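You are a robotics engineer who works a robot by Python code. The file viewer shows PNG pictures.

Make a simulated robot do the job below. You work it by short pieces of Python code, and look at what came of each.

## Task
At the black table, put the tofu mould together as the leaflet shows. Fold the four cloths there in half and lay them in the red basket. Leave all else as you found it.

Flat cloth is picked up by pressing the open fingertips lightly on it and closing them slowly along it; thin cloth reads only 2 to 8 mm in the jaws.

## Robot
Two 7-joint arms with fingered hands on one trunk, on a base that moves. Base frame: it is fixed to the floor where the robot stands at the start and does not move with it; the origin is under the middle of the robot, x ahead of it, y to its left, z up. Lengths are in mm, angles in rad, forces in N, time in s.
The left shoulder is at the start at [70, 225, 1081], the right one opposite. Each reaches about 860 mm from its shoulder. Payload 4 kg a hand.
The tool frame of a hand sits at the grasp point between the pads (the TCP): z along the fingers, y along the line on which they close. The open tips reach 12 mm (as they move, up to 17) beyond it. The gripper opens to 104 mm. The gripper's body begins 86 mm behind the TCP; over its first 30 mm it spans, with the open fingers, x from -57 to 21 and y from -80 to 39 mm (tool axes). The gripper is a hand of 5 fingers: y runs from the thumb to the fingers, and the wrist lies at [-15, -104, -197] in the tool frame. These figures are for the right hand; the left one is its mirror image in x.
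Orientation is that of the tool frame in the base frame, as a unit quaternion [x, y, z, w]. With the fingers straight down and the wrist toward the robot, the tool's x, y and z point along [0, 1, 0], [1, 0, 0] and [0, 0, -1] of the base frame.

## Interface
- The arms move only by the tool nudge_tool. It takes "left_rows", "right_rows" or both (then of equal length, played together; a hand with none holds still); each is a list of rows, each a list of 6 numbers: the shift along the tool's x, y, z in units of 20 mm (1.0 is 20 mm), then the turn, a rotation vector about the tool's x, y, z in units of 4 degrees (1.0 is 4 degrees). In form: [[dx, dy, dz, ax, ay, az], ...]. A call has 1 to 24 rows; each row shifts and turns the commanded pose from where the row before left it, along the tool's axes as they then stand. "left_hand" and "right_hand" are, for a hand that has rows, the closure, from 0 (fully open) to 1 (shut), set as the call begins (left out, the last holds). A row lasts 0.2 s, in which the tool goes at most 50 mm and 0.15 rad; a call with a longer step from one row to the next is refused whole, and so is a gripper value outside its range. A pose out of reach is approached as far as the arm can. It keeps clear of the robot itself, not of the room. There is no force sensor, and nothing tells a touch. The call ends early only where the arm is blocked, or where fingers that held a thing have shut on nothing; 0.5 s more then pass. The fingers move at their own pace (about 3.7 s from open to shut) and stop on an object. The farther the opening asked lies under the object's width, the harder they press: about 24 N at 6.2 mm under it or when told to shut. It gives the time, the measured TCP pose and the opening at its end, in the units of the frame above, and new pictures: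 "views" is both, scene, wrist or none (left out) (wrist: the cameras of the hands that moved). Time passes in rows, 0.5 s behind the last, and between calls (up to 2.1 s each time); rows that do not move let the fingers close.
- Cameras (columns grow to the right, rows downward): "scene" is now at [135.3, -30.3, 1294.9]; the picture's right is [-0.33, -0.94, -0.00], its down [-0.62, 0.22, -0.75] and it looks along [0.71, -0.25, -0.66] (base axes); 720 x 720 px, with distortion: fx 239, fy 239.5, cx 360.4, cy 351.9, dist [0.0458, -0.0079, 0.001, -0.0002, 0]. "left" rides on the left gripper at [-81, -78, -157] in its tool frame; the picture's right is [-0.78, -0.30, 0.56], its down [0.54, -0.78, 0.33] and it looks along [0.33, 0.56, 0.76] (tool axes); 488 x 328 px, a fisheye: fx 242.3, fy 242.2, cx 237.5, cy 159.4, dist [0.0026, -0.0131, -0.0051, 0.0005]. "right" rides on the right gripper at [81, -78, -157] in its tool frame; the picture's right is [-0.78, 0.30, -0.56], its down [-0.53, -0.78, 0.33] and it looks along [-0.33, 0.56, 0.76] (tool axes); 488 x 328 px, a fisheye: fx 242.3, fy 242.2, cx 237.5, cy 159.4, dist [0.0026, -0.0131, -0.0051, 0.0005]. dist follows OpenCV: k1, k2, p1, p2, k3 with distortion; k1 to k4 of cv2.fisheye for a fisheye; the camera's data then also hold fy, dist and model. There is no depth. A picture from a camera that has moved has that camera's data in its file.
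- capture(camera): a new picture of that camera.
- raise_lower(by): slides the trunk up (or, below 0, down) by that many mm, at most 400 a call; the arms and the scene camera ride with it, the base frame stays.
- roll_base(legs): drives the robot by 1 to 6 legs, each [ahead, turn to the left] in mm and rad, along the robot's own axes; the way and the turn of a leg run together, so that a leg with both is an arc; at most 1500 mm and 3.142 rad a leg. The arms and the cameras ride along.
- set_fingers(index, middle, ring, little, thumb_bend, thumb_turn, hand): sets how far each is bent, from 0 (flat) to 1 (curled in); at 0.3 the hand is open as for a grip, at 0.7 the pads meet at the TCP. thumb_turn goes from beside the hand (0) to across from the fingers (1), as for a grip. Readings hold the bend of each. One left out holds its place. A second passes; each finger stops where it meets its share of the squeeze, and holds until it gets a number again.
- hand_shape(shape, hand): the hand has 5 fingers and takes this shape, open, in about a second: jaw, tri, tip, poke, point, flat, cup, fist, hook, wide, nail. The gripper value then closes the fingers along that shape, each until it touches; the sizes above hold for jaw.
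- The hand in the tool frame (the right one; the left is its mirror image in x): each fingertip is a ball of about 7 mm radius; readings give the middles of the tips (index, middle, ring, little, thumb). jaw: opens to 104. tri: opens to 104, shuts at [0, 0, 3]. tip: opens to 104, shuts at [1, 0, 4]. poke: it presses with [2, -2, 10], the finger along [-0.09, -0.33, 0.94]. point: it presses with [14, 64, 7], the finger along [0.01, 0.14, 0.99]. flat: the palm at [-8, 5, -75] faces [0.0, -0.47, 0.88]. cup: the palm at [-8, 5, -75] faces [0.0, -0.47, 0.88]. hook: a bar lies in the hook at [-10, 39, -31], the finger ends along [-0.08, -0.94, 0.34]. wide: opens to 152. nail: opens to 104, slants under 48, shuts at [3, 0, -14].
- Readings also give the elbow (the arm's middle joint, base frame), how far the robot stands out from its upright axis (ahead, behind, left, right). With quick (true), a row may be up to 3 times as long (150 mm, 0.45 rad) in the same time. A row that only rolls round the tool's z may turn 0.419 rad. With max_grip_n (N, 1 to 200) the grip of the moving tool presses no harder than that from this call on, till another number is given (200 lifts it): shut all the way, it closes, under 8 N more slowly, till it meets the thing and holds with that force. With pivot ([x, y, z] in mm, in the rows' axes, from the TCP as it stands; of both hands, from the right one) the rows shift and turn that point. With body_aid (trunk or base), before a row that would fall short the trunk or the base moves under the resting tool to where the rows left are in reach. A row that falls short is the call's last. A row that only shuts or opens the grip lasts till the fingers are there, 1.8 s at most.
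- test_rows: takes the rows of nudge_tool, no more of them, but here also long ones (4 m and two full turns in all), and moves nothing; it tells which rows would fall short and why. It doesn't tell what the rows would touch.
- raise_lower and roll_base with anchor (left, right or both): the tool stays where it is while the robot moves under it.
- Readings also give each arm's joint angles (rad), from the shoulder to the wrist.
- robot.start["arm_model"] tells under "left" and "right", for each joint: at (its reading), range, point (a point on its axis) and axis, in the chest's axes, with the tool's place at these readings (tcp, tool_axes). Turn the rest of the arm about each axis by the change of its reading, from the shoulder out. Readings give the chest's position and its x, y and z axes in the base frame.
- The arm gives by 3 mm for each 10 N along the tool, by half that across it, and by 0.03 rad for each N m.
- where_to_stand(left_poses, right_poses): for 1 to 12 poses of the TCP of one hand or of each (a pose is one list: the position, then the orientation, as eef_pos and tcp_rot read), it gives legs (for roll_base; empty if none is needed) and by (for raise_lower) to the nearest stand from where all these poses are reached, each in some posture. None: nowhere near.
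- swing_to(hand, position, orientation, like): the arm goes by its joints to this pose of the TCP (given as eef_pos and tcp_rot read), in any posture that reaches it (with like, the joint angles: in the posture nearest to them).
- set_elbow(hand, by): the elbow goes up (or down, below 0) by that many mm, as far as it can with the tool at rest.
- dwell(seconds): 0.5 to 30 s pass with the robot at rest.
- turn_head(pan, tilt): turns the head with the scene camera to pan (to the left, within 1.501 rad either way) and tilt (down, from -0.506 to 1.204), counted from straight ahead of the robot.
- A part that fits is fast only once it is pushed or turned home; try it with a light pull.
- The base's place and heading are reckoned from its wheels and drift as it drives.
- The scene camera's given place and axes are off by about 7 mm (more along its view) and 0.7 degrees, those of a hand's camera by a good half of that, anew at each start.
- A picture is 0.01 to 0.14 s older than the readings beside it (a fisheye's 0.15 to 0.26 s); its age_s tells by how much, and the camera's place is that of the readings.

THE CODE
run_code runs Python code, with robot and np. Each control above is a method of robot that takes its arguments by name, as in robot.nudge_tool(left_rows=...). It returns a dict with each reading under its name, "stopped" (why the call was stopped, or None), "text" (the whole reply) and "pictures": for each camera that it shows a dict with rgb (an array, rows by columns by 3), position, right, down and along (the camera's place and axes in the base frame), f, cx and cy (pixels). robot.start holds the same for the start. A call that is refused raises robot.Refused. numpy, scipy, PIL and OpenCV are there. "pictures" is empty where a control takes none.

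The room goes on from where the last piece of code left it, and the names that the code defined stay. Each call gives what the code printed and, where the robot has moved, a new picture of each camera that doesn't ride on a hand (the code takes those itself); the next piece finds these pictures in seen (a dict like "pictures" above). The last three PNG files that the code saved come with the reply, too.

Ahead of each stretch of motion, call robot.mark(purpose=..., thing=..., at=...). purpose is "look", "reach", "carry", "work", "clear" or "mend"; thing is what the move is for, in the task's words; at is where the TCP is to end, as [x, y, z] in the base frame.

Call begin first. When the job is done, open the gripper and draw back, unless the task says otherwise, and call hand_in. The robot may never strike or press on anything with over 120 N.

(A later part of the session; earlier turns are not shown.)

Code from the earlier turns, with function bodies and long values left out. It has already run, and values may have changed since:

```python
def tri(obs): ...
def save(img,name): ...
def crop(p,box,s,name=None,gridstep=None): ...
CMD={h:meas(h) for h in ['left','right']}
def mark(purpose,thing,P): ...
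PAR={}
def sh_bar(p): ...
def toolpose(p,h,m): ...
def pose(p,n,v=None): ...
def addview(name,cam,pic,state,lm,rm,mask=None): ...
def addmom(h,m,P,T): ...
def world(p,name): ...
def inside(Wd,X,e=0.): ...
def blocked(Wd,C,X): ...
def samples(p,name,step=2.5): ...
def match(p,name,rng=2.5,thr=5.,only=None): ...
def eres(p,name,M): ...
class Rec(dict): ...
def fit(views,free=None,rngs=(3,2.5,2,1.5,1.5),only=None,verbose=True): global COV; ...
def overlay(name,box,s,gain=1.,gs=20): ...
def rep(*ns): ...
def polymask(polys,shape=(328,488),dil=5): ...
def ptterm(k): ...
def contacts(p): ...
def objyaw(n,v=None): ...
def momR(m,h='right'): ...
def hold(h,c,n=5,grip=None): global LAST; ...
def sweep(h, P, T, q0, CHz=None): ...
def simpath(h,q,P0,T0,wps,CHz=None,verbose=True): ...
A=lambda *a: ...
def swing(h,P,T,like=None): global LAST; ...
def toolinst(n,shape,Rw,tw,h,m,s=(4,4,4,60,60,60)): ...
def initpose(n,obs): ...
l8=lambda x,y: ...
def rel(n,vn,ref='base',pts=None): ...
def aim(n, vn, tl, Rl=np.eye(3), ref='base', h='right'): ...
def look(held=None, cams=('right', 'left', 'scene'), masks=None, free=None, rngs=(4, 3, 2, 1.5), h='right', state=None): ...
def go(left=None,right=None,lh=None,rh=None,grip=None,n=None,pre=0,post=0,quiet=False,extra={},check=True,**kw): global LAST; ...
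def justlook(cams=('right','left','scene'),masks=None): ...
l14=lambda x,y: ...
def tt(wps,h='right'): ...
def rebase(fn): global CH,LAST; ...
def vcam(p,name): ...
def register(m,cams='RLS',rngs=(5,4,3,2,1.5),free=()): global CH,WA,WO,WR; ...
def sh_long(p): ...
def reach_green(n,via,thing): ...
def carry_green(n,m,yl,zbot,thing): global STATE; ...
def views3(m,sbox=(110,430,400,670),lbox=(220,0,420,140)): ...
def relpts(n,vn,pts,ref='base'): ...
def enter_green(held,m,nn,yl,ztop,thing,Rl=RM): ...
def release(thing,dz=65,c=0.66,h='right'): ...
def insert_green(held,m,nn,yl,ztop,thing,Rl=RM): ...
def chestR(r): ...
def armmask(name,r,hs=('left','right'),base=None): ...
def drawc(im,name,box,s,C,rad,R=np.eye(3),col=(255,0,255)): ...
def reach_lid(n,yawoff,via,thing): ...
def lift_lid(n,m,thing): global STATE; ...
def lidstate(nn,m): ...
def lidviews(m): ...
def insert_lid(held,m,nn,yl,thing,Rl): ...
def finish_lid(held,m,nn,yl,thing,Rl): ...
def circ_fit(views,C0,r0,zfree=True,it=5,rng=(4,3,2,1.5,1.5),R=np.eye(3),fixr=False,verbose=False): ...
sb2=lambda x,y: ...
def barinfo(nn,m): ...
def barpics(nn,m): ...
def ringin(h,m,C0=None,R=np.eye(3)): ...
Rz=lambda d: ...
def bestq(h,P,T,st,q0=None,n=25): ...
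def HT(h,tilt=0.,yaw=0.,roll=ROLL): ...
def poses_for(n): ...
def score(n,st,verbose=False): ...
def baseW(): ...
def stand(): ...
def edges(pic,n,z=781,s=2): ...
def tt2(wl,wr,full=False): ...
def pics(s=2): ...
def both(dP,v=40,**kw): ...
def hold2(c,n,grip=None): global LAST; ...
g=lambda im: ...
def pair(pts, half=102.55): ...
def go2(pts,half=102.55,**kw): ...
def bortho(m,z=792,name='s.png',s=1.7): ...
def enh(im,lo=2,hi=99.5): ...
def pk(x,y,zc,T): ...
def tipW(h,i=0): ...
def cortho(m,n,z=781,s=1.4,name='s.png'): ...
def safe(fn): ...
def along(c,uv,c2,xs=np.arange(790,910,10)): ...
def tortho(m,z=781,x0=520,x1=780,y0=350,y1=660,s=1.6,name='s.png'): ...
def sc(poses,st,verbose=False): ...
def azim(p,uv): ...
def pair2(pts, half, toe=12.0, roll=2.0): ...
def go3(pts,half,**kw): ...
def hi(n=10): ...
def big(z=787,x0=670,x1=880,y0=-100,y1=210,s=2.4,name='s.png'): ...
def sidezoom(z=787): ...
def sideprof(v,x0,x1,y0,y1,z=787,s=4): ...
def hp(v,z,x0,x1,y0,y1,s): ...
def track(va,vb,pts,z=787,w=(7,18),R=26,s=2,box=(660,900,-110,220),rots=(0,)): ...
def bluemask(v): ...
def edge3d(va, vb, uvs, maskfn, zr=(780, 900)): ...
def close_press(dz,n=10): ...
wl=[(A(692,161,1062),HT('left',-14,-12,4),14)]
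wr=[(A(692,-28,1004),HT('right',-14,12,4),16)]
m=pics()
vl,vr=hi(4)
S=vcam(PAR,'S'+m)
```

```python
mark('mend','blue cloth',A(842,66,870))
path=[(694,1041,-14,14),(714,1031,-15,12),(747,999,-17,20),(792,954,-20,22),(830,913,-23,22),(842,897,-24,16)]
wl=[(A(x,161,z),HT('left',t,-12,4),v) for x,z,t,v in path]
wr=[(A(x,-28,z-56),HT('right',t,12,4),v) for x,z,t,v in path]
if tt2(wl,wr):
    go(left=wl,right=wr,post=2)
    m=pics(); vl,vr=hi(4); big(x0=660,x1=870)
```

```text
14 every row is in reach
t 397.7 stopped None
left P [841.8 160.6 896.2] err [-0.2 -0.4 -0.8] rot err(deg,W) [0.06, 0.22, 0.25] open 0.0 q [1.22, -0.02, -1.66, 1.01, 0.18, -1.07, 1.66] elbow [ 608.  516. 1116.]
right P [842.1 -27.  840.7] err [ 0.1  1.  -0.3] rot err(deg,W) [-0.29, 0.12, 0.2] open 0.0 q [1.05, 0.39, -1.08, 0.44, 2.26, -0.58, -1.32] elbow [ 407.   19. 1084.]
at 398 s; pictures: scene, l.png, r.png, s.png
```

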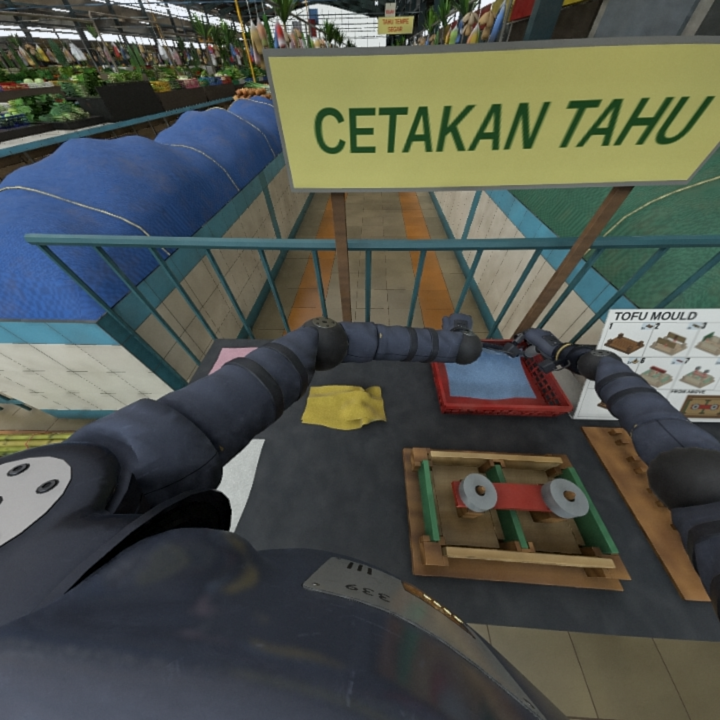

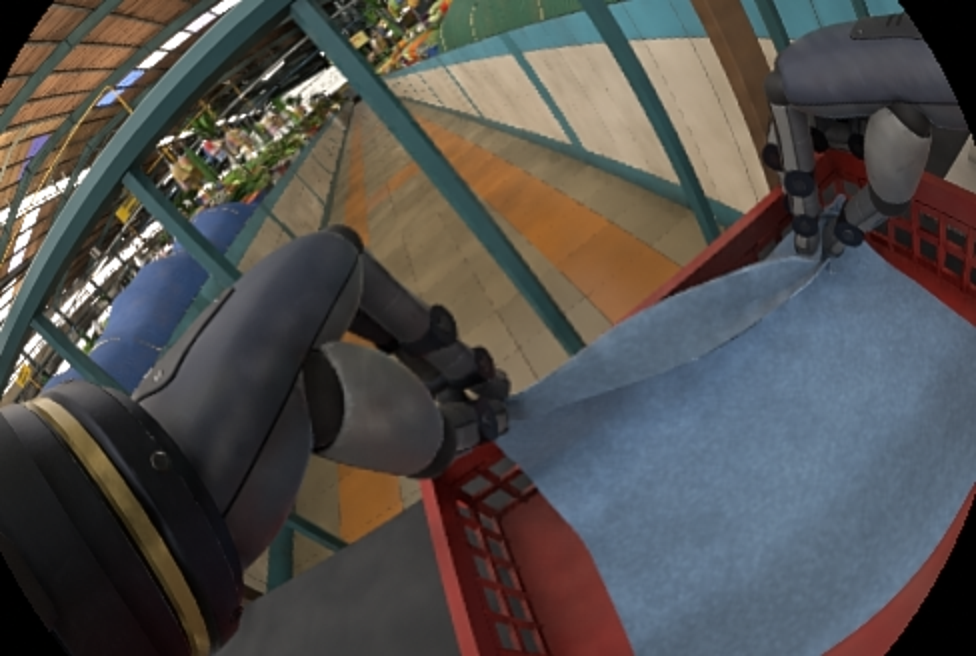

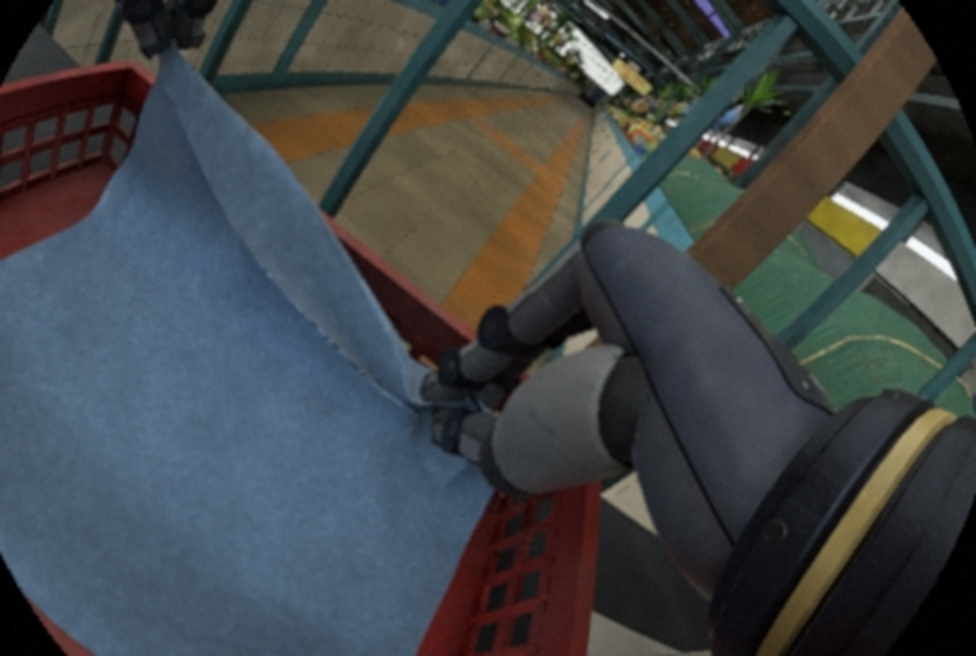

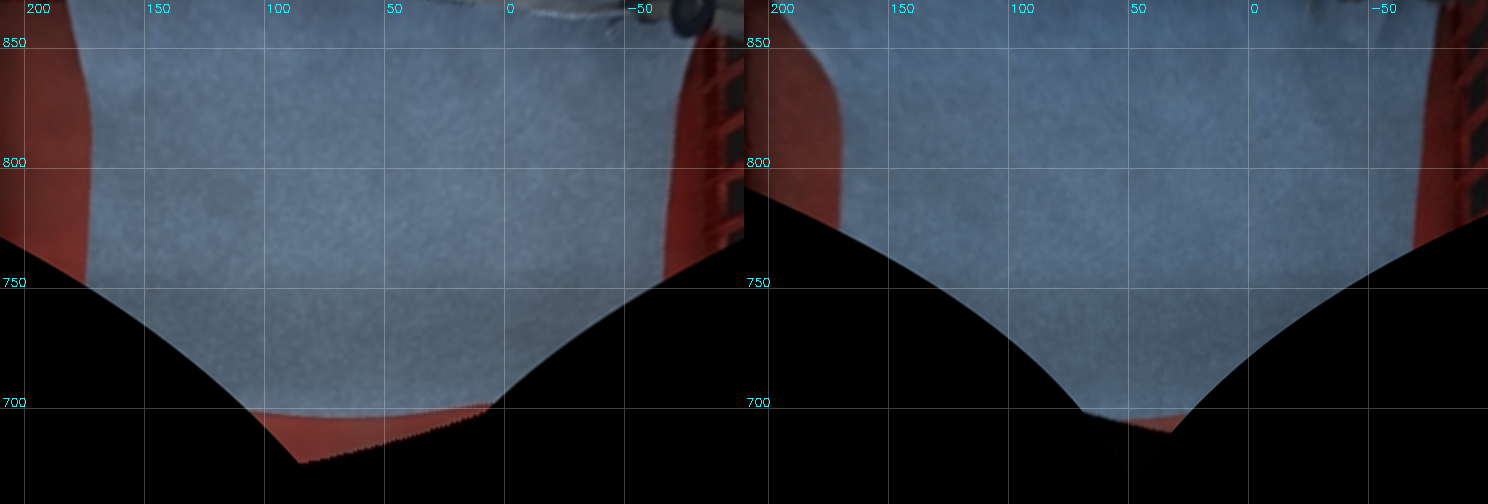

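```python
mark('mend','blue cloth',A(768,66,830))
wl=[(A(805,161,880),HT('left',-17,-12,4),16),(A(765,161,856),HT('left',-10,-12,4),16),(A(742,161,836),HT('left',-5,-12,4),14)]
wr=[(A(825,-29,838),HT('right',-18,12,4),8),(A(805,-29,834),HT('right',-11,12,4),8),(A(790,-29,828),HT('right',-6,12,4),7)]
if tt2(wl,wr):
    go(left=wl,right=wr,post=2)
    m=pics(); vl,vr=hi(4); big(x0=660,x1=870)
```

```text
9 every row is in reach
t 400.2 stopped None
left P [742.2 160.7 836. ] err [ 0.2 -0.3  0. ] rot err(deg,W) [0.06, -0.29, -0.01] open 0.0 q [1.14, -0.03, -1.61, 1.12, 0.43, -1.2, 1.56] elbow [ 596.  515. 1091.]
right P [790.3 -28.8 827.6] err [ 0.3  0.2 -0.4] rot err(deg,W) [-0.36, -0.06, 0.34] open 0.0 q [1.19, 0.55, -1.54, 0.71, 2.04, -0.58, -0.71] elbow [ 391.  -21. 1121.]
at 400 s; pictures: scene, l.png, r.png, s.png
```

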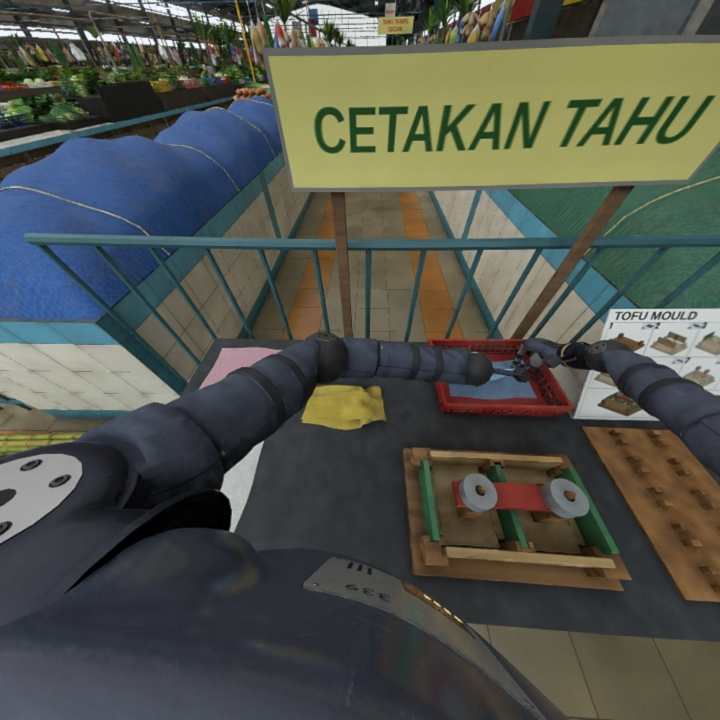

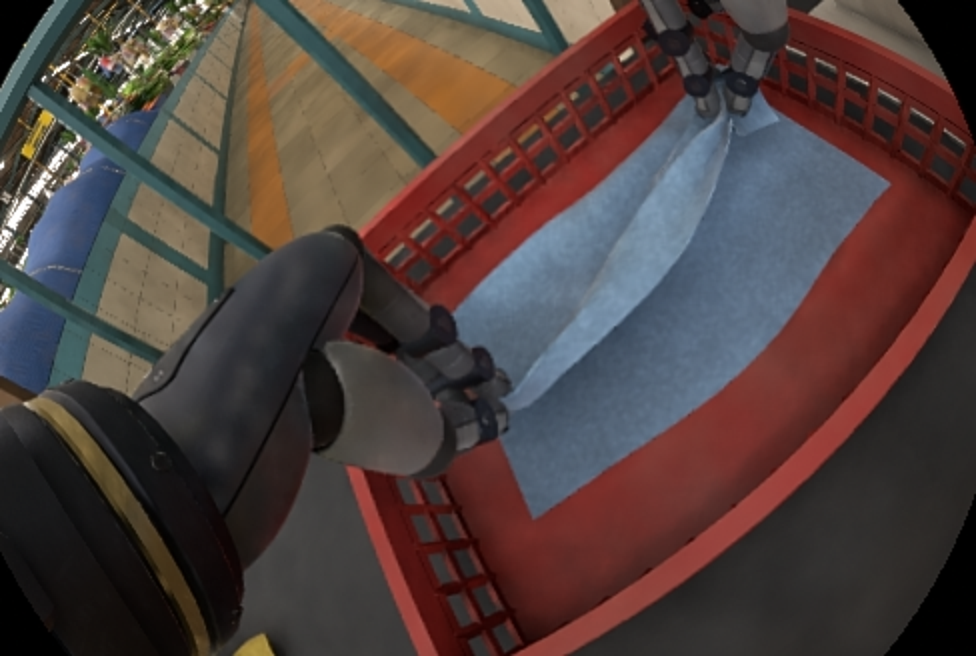

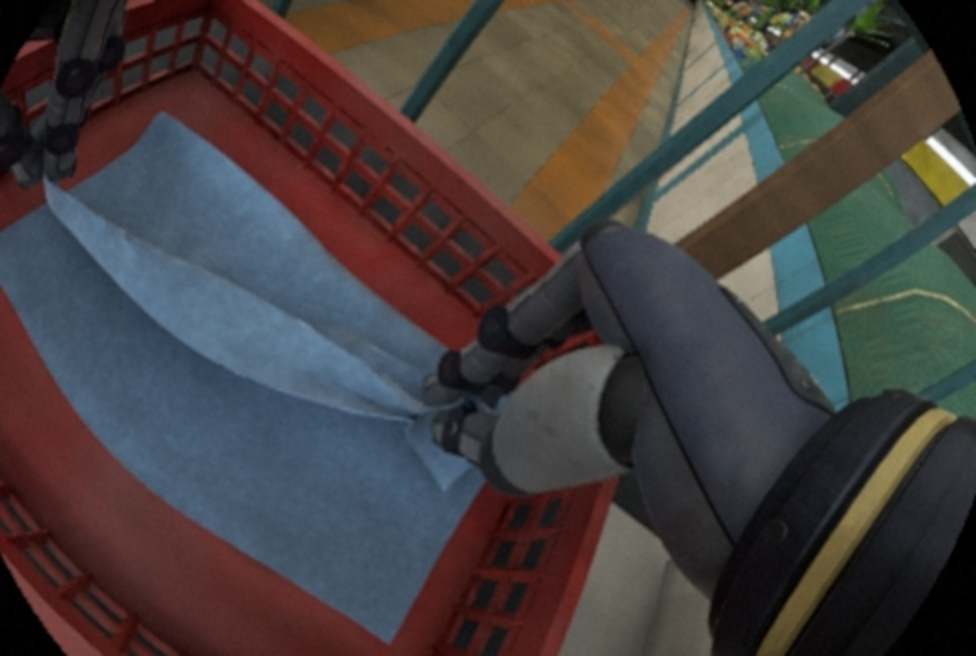

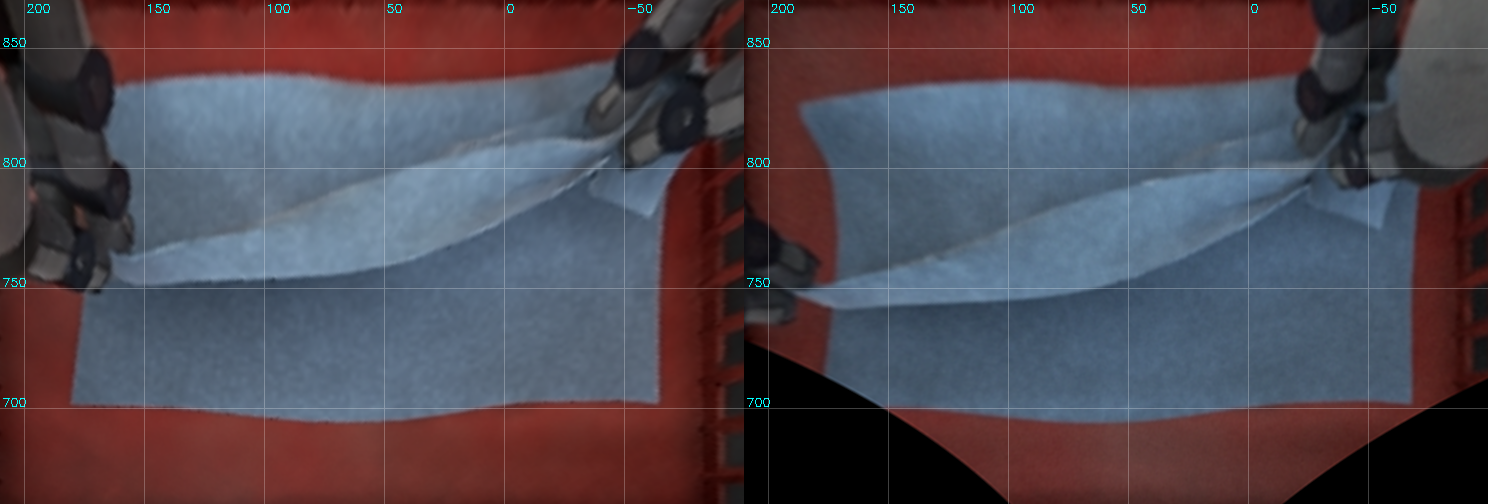

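```python
mark('mend','blue cloth',A(752,66,805))
TRb=HT('right',-1,12,3)
go(left=[(A(720,160,812),HT('left',-2,-12,4),10)],right=[(A(786,-29,806),TRb,10),(A(785,-29,798),TRb,5)],post=1)
print([tipW('right',i).round(1) for i in (0,1,4)])
d=Rz(12)@A(-33,0,0)
safe(lambda: go(right=[(CMD['right'][0]+d,TRb,2.9)],rh=0.36,check=False,ease=False,post=2))
print([tipW('right',i).round(1) for i in (0,1,4)])
m=pics(); vl,vr=hi(4); big(x0=660,x1=870)
```

```text
t 401.8 stopped None
left P [719.6 159.3 811.7] err [-0.4 -0.7 -0.3] rot err(deg,W) [0.09, -0.04, 0.03] open 0.0 q [1.09, -0.06, -1.6, 1.1, 0.44, -1.2, 1.56] elbow [ 587.  510. 1078.]
right P [785.5 -27.3 799.4] err [0.5 1.7 1.4] rot err(deg,W) [-0.09, -0.27, 0.08] open 0.0 q [1.17, 0.46, -1.55, 0.57, 2.01, -0.63, -0.72] elbow [ 408.    2. 1112.]
[array([784. , -18.5, 796.9]), array([788.4, -34.1, 795. ]), array([775.8, -29.8, 796.8])]
t 404.7 stopped None
right P [754.2 -35.5 797.5] err [ 1.4  0.3 -0.5] rot err(deg,W) [-0.17, -0.34, 0.07] open 66.4 q [1.16, 0.61, -1.6, 0.8, 1.94, -0.56, -0.6] elbow [ 374.  -33. 1118.]
[array([791.2, -19.4, 794.6]), array([794.9, -34.8, 793.8]), array([712.9, -44.3, 793.4])]
at 405 s; pictures: scene, l.png, r.png, s.png
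```

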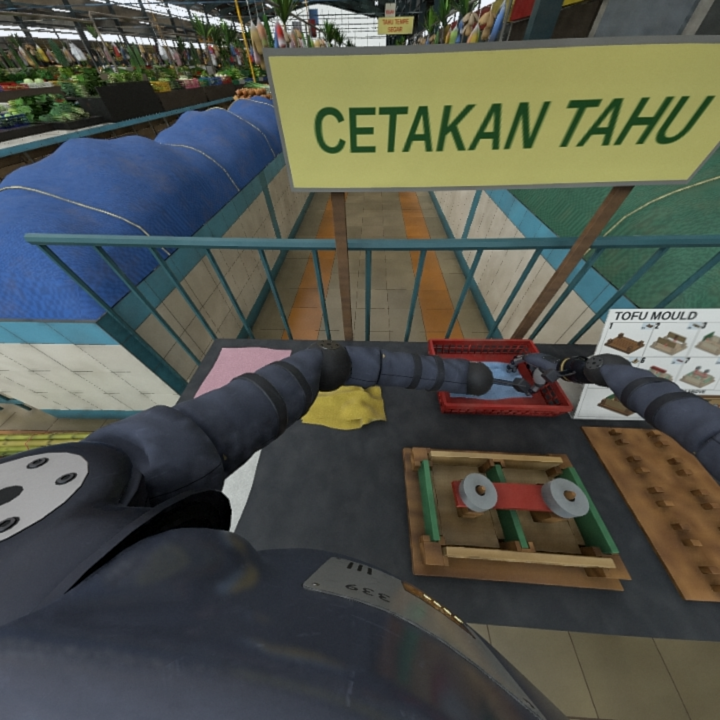

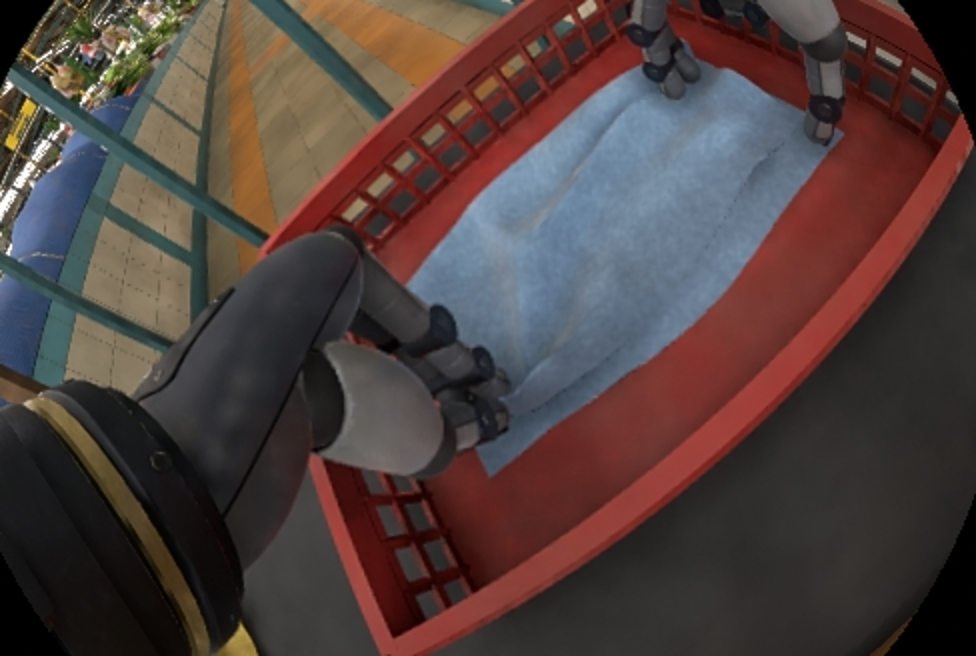

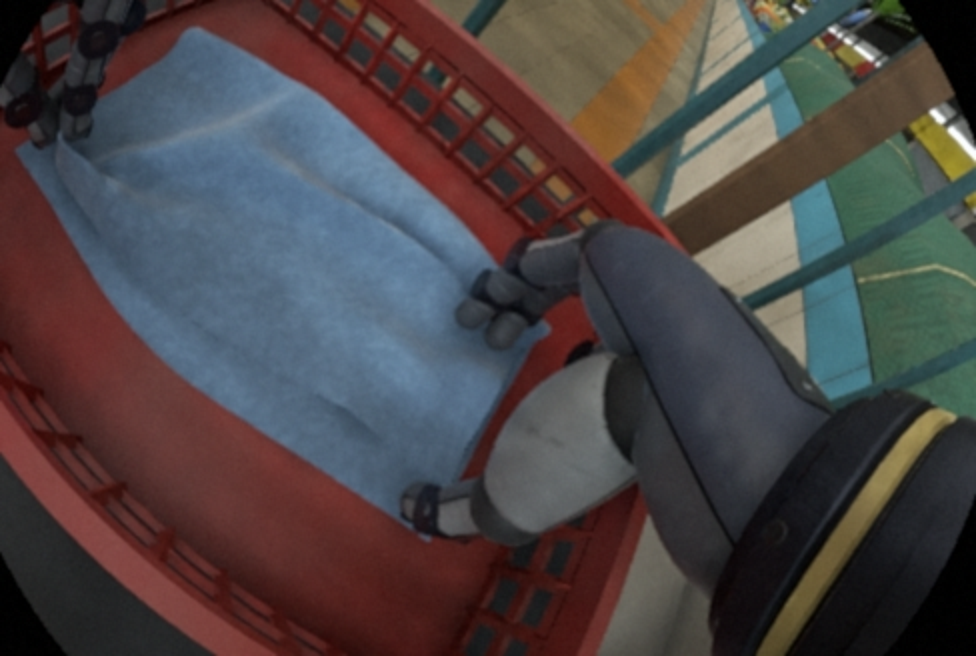

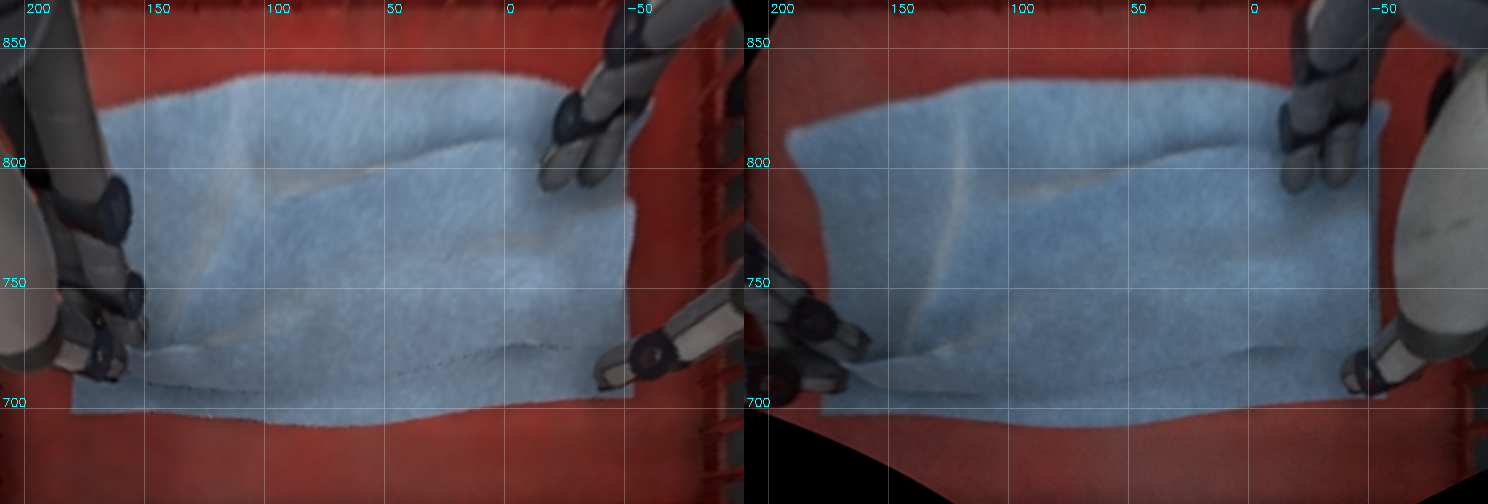

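```python
mark('mend','blue cloth',A(712,160,800))
TLb=HT('left',-1,-12,3)
go(left=[(A(718,160,799.5),TLb,6)],right=[(CMD['right'][0]+A(0,0,18),TRb,8)])
safe(lambda: go(left=[(A(709,162,799.5),TLb,1.5)],lh=0.66,check=False,ease=False,post=1))
mark('clear','blue cloth',A(735,66,870))
go(left=[(A(711,160,825),TLb,12),(A(735,158,872),HT('left',-4,-12,3),24)],right=[(A(750,-32,835),TRb,12),(A(738,-30,872),HT('right',-4,12,3),24)],rh=0.66,post=2)
m=pics(); vl,vr=hi(8); big(x0=660,x1=870)
```

```text
t 406.4 stopped None
left P [717.6 159.  801.1] err [-0.4 -1.   1.6] rot err(deg,W) [0.05, -0.27, -0.01] open 0.0 q [1.09, -0.08, -1.63, 1.06, 0.46, -1.18, 1.55] elbow [ 584.  504. 1078.]
right P [753.3 -36.  815.3] err [ 0.6 -0.1 -0.7] rot err(deg,W) [-0.16, -0.18, 0.08] open 66.4 q [1.2, 0.64, -1.61, 0.87, 1.91, -0.58, -0.54] elbow [ 369.  -41. 1129.]
t 408.1 stopped None
left P [709.5 161.9 799.3] err [ 0.5 -0.1 -0.2] rot err(deg,W) [0.05, -0.27, 0.07] open 36.0 q [1.08, -0.07, -1.64, 1.1, 0.45, -1.2, 1.57] elbow [ 584.  508. 1075.]
t 409.9 stopped None
left P [735.5 158.2 871.7] err [ 0.5  0.2 -0.3] rot err(deg,W) [0.3, -0.08, 0.08] open 36.0 q [1.2, -0.03, -1.58, 1.18, 0.5, -1.29, 1.53] elbow [ 604.  512. 1110.]
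right P [739.  -30.2 870.8] err [ 1.  -0.2 -1.2] rot err(deg,W) [0.16, 0.04, -0.15] open 34.5 q [1.32, 0.79, -1.7, 1.14, 1.83, -0.53, -0.35] elbow [ 337.  -74. 1167.]
at 410 s; pictures: scene, l.png, r.png, s.png
```

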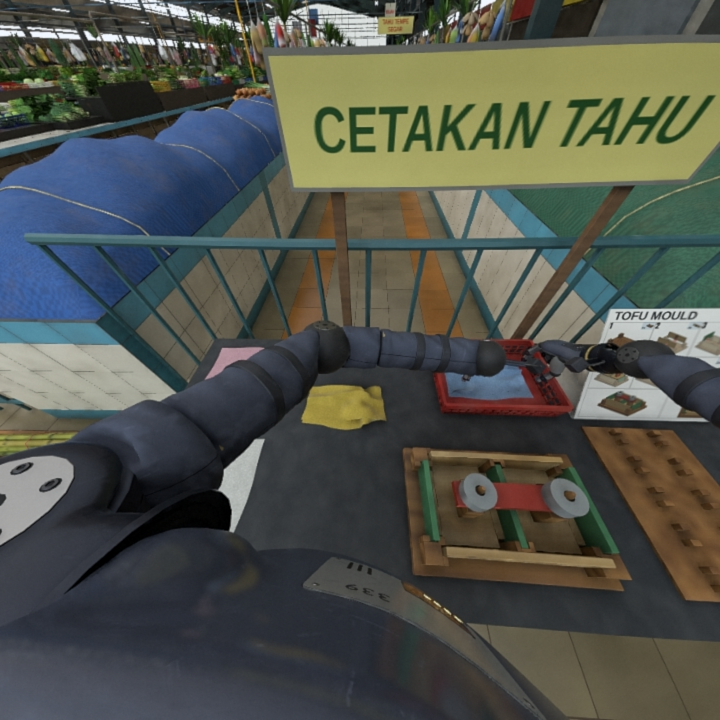

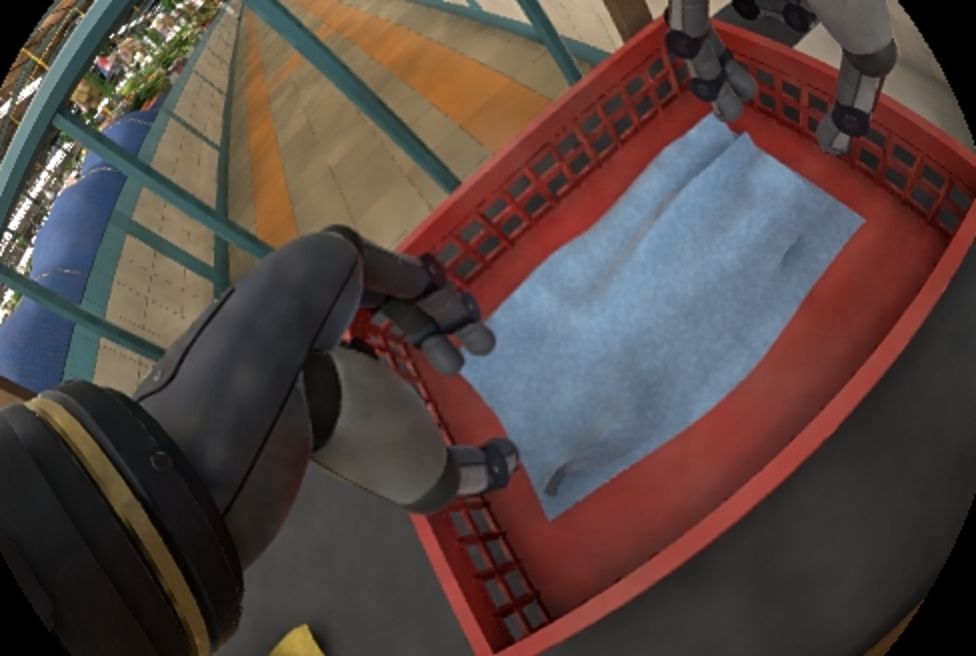

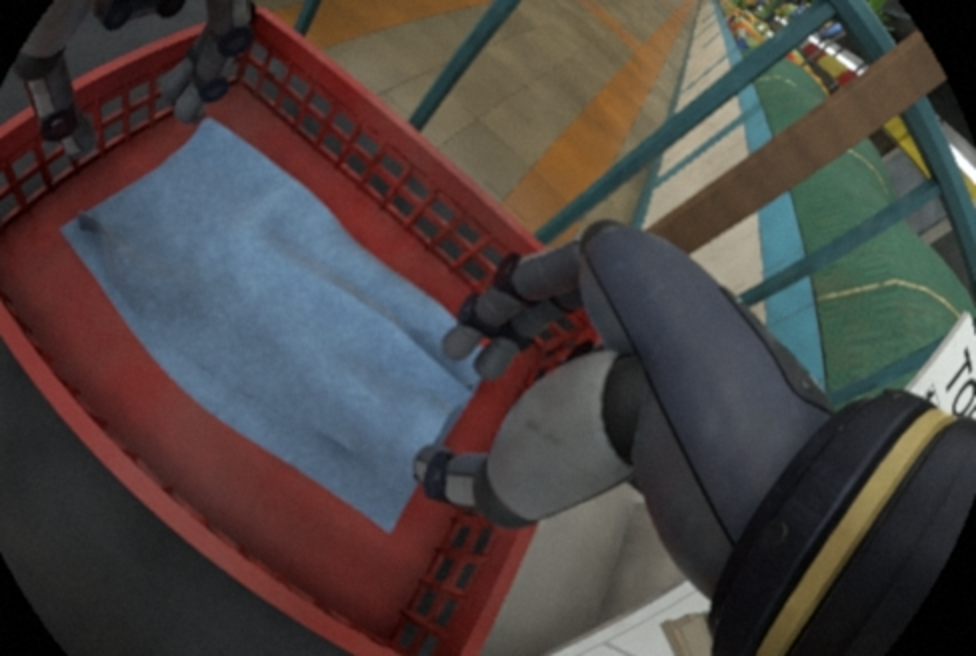

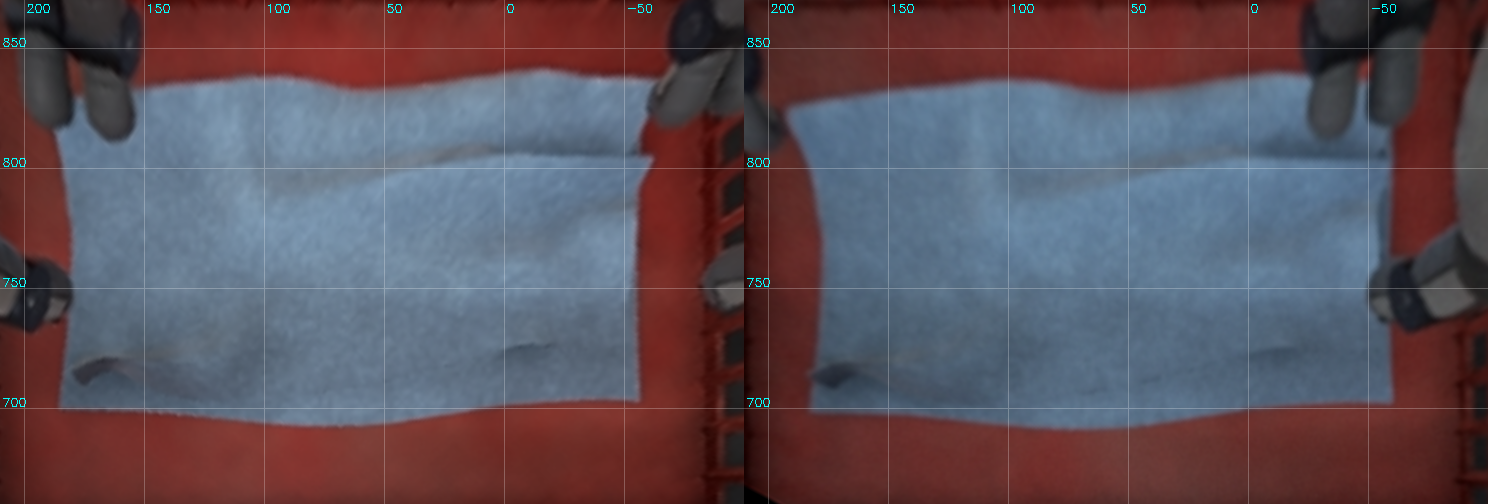

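```python
mark('reach','yellow cloth',A(716,500,850))
wl,wr=pair2([(735,140,905,-4,0,30),(722,420,900,0,0,45),(716,500,850,3,0,30)],93,13,3)
if tt2(wl,wr):
    go(left=wl,right=wr,post=2)
    m=pics(); vl,vr=hi(6); big(z=784,x0=570,x1=780,y0=345,y1=655)
```

```text
14 every row is in reach
t 413.3 stopped None
left P [716.8 592.5 850.2] err [ 0.8 -0.5  0.2] rot err(deg,W) [-0.02, -0.14, -0.17] open 36.0 q [1.08, 1.27, -1.64, 2.09, 0.54, -0.89, 1.34] elbow [ 516.  900. 1175.]
right P [716.4 406.4 847.6] err [ 0.4 -0.6 -2.4] rot err(deg,W) [-0.18, -0.26, 0.11] open 34.5 q [1.32, 0.08, -1.83, 1.44, 0.8, -0.91, 1.17] elbow [ 482.  105. 1145.]
at 413 s; pictures: scene, l.png, r.png, s.png
```

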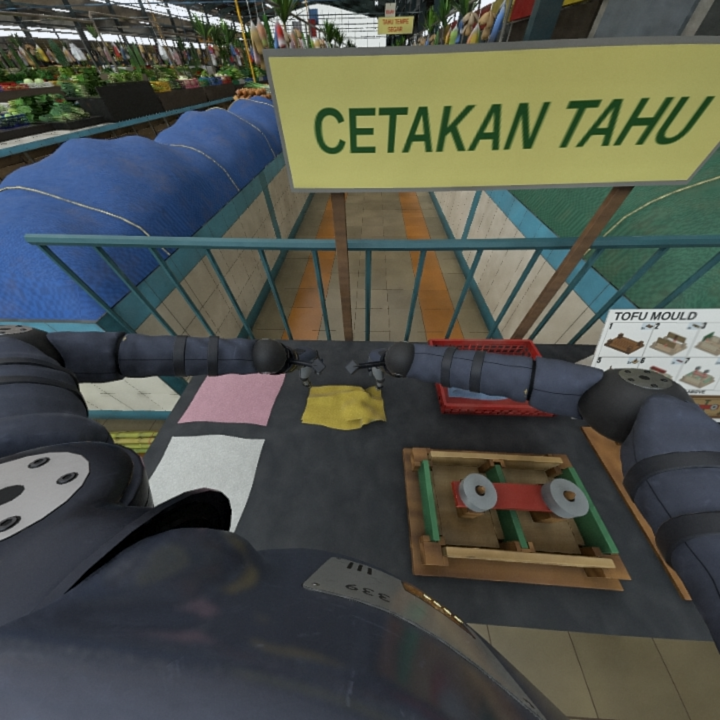

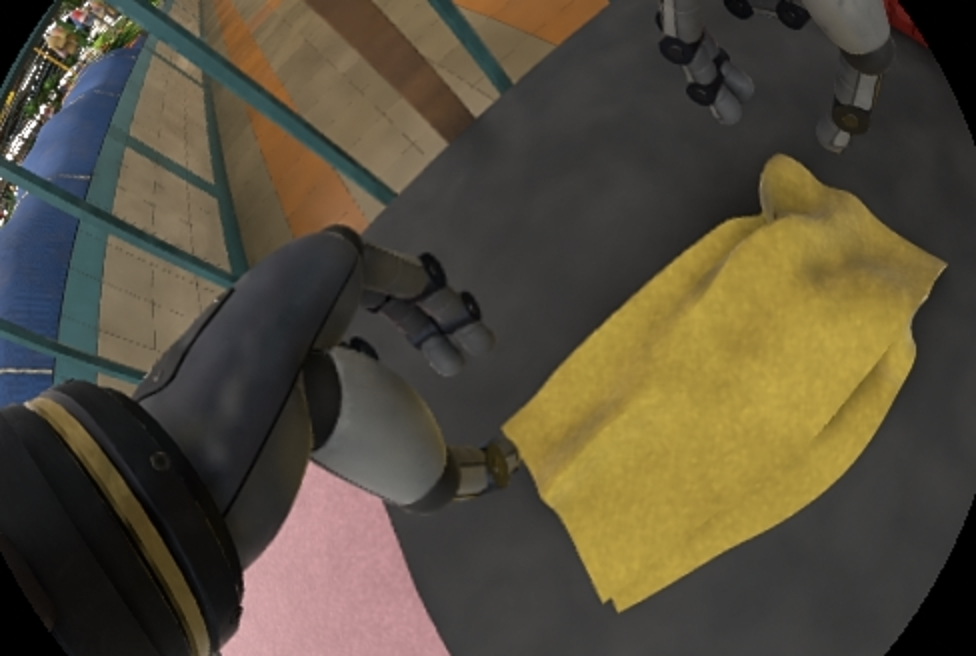

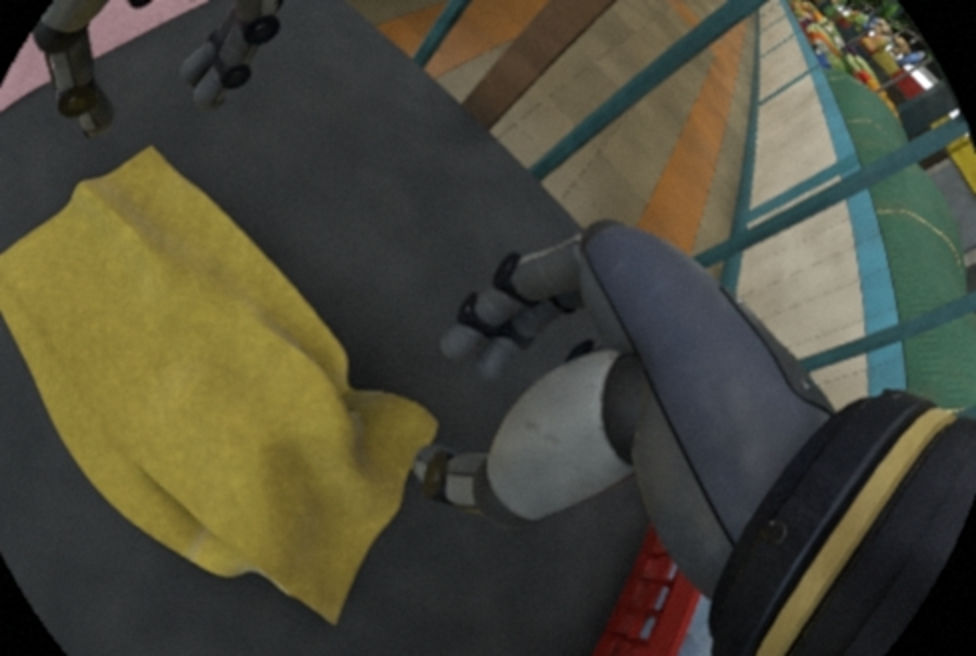

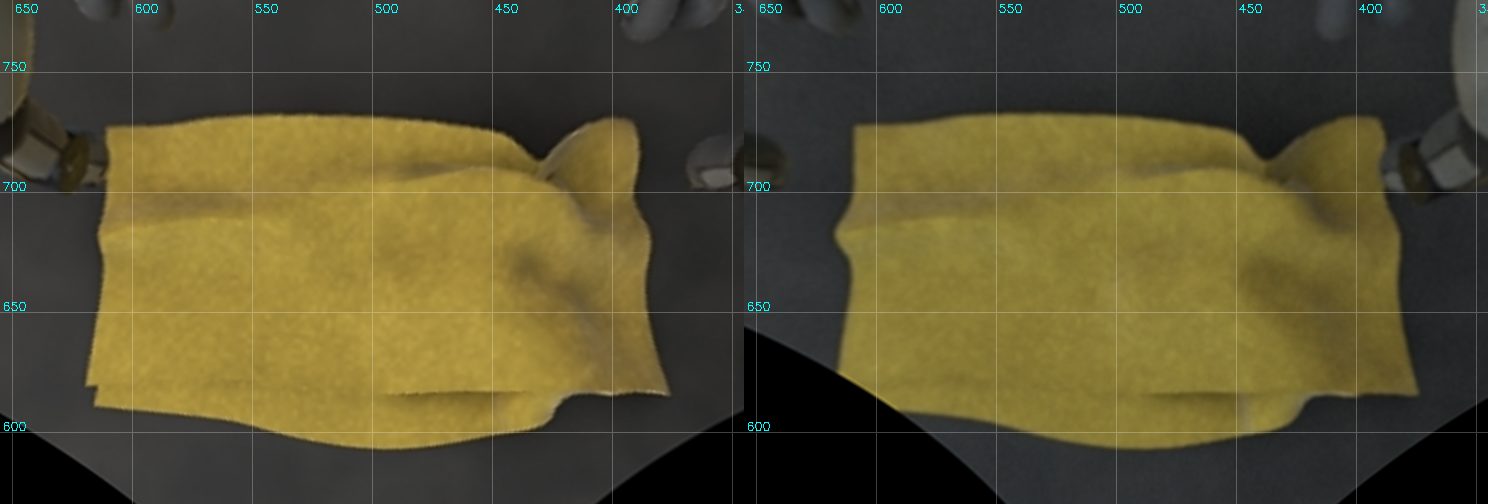

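```python
PLy=A(713,588,792.5); PRy=A(717,409,792.5)
TLy=HT('left',4,-13,3); TRy=HT('right',4,13,3)
mark('mend','yellow cloth',(PLy+PRy)/2)
go(left=[(PLy+A(0,0,12),TLy,20),(PLy,TLy,6)],right=[(PRy+A(0,0,12),TRy,20),(PRy,TRy,6)],post=1)
for h in ('left','right'): print(h,[tipW(h,i).round(1) for i in (0,1,4)])
m=pics(); vl,vr=hi(2); big(z=784,x0=570,x1=780,y0=345,y1=655)
```

```text
t 415.1 stopped None
left P [713.8 587.9 793.2] err [ 0.8 -0.1  0.7] rot err(deg,W) [0.1, -0.12, -0.2] open 36.0 q [0.97, 1.18, -1.66, 1.97, 0.43, -0.83, 1.41] elbow [ 529.  883. 1148.]
right P [717.9 409.6 792.7] err [0.9 0.6 0.2] rot err(deg,W) [-0.01, -0.34, 0.13] open 34.8 q [1.23, 0.02, -1.88, 1.3, 0.76, -0.82, 1.15] elbow [ 478.  124. 1115.]
left [array([735.5, 573.5, 787.6]), array([739.3, 590.5, 788.2]), array([688.5, 593.7, 792. ])]
right [array([738.8, 423.6, 787.2]), array([743. , 406.6, 787.8]), array([691.4, 404.8, 791.2])]
at 415 s; pictures: scene, l.png, r.png, s.png
```

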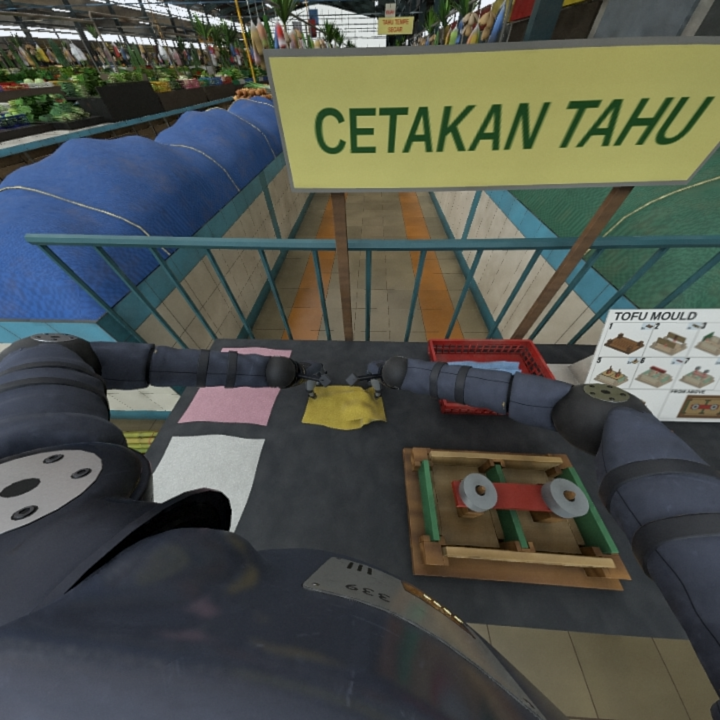

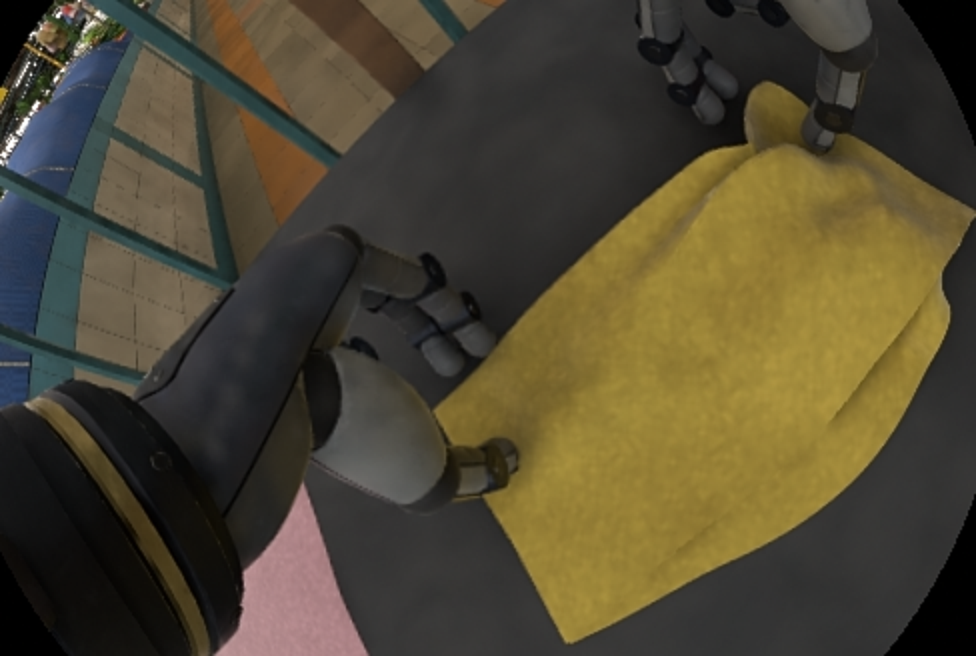

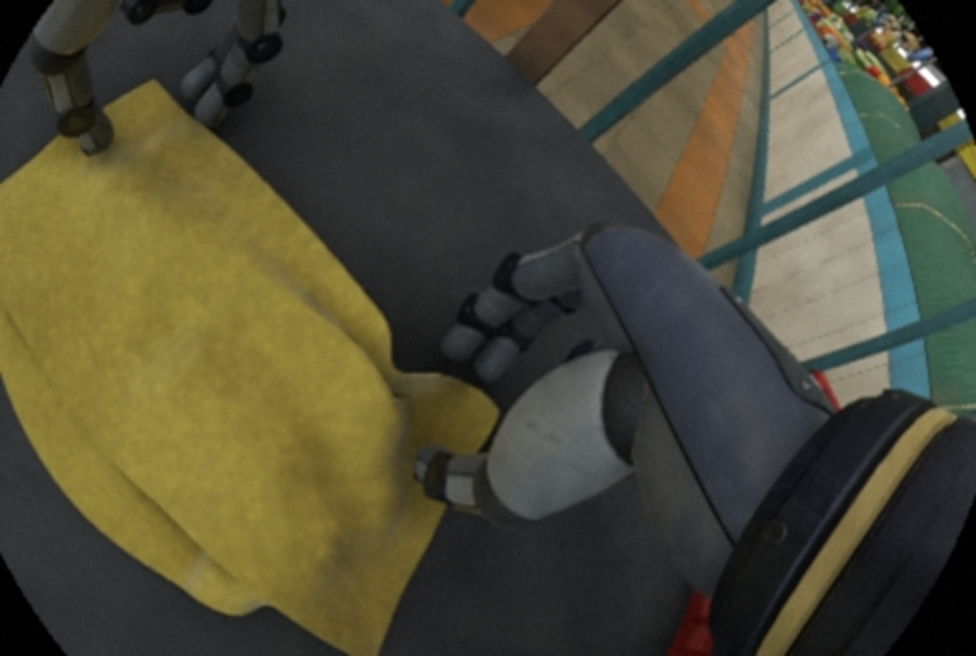

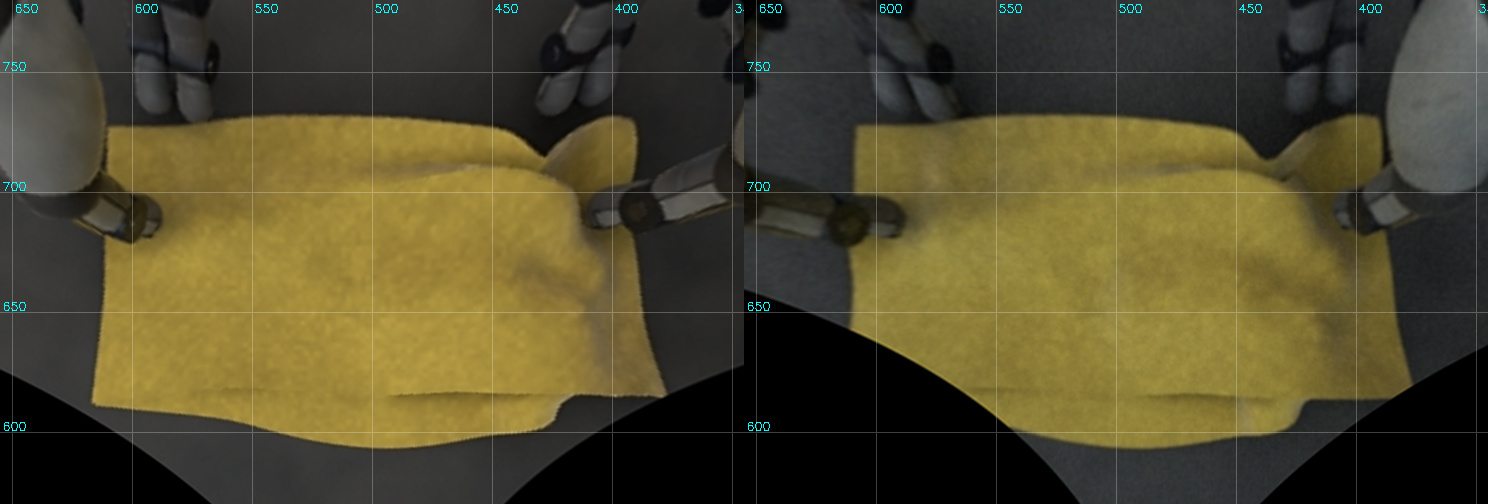

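```python
close_press(-1.0,8)
mark('mend','yellow cloth',A(665,500,850))
go(left=[(A(705,588,815),HT('left',2,-13,3),14),(A(672,588,856),HT('left',0,-13,3),20)],right=[(A(709,410,815),HT('right',2,13,3),14),(A(672,410,856),HT('right',0,13,3),20)],post=2)
m=pics(); vl,vr=hi(2); big(z=784,x0=570,x1=780,y0=345,y1=655)
```

```text
t 418.1 stopped None
left P [713.9 587.9 792.5] err [ 0.9 -0.1  1. ] rot err(deg,W) [0.1, -0.12, -0.2] open 0.0 q [0.97, 1.18, -1.66, 1.96, 0.43, -0.83, 1.41] elbow [ 529.  883. 1148.]
right P [717.2 409.6 791.9] err [0.2 0.6 0.4] rot err(deg,W) [0.08, -0.1, 0.14] open 0.0 q [1.23, 0.02, -1.88, 1.3, 0.77, -0.82, 1.14] elbow [ 478.  124. 1114.]
[[-3.8, -0.7, 3.4], [8.2, -1.0, 3.9], [25.4, -4.1, -65.6], [36.9, -7.3, -69.6], [1.8, -7.3, 5.1]] [[9.6, 0.4, 3.6], [-10.2, 3.6, 2.9], [-24.0, -6.5, -64.5], [-36.6, -5.8, -70.3], [-2.1, -6.2, 4.1]]
t 420.2 stopped None
left P [673.4 587.5 856.6] err [ 1.4 -0.5  0.6] rot err(deg,W) [0.4, 0.25, -0.1] open 0.0 q [0.98, 1.32, -1.61, 2.26, 0.36, -0.98, 1.47] elbow [ 501.  910. 1173.]
right P [672.2 409.8 853.7] err [ 0.2 -0.2 -2.3] rot err(deg,W) [-0.22, 0.12, 0.1] open 0.0 q [1.31, 0.15, -1.84, 1.67, 0.63, -1.0, 1.34] elbow [ 472.   83. 1140.]
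at 421 s; pictures: scene, l.png, r.png, s.png
```

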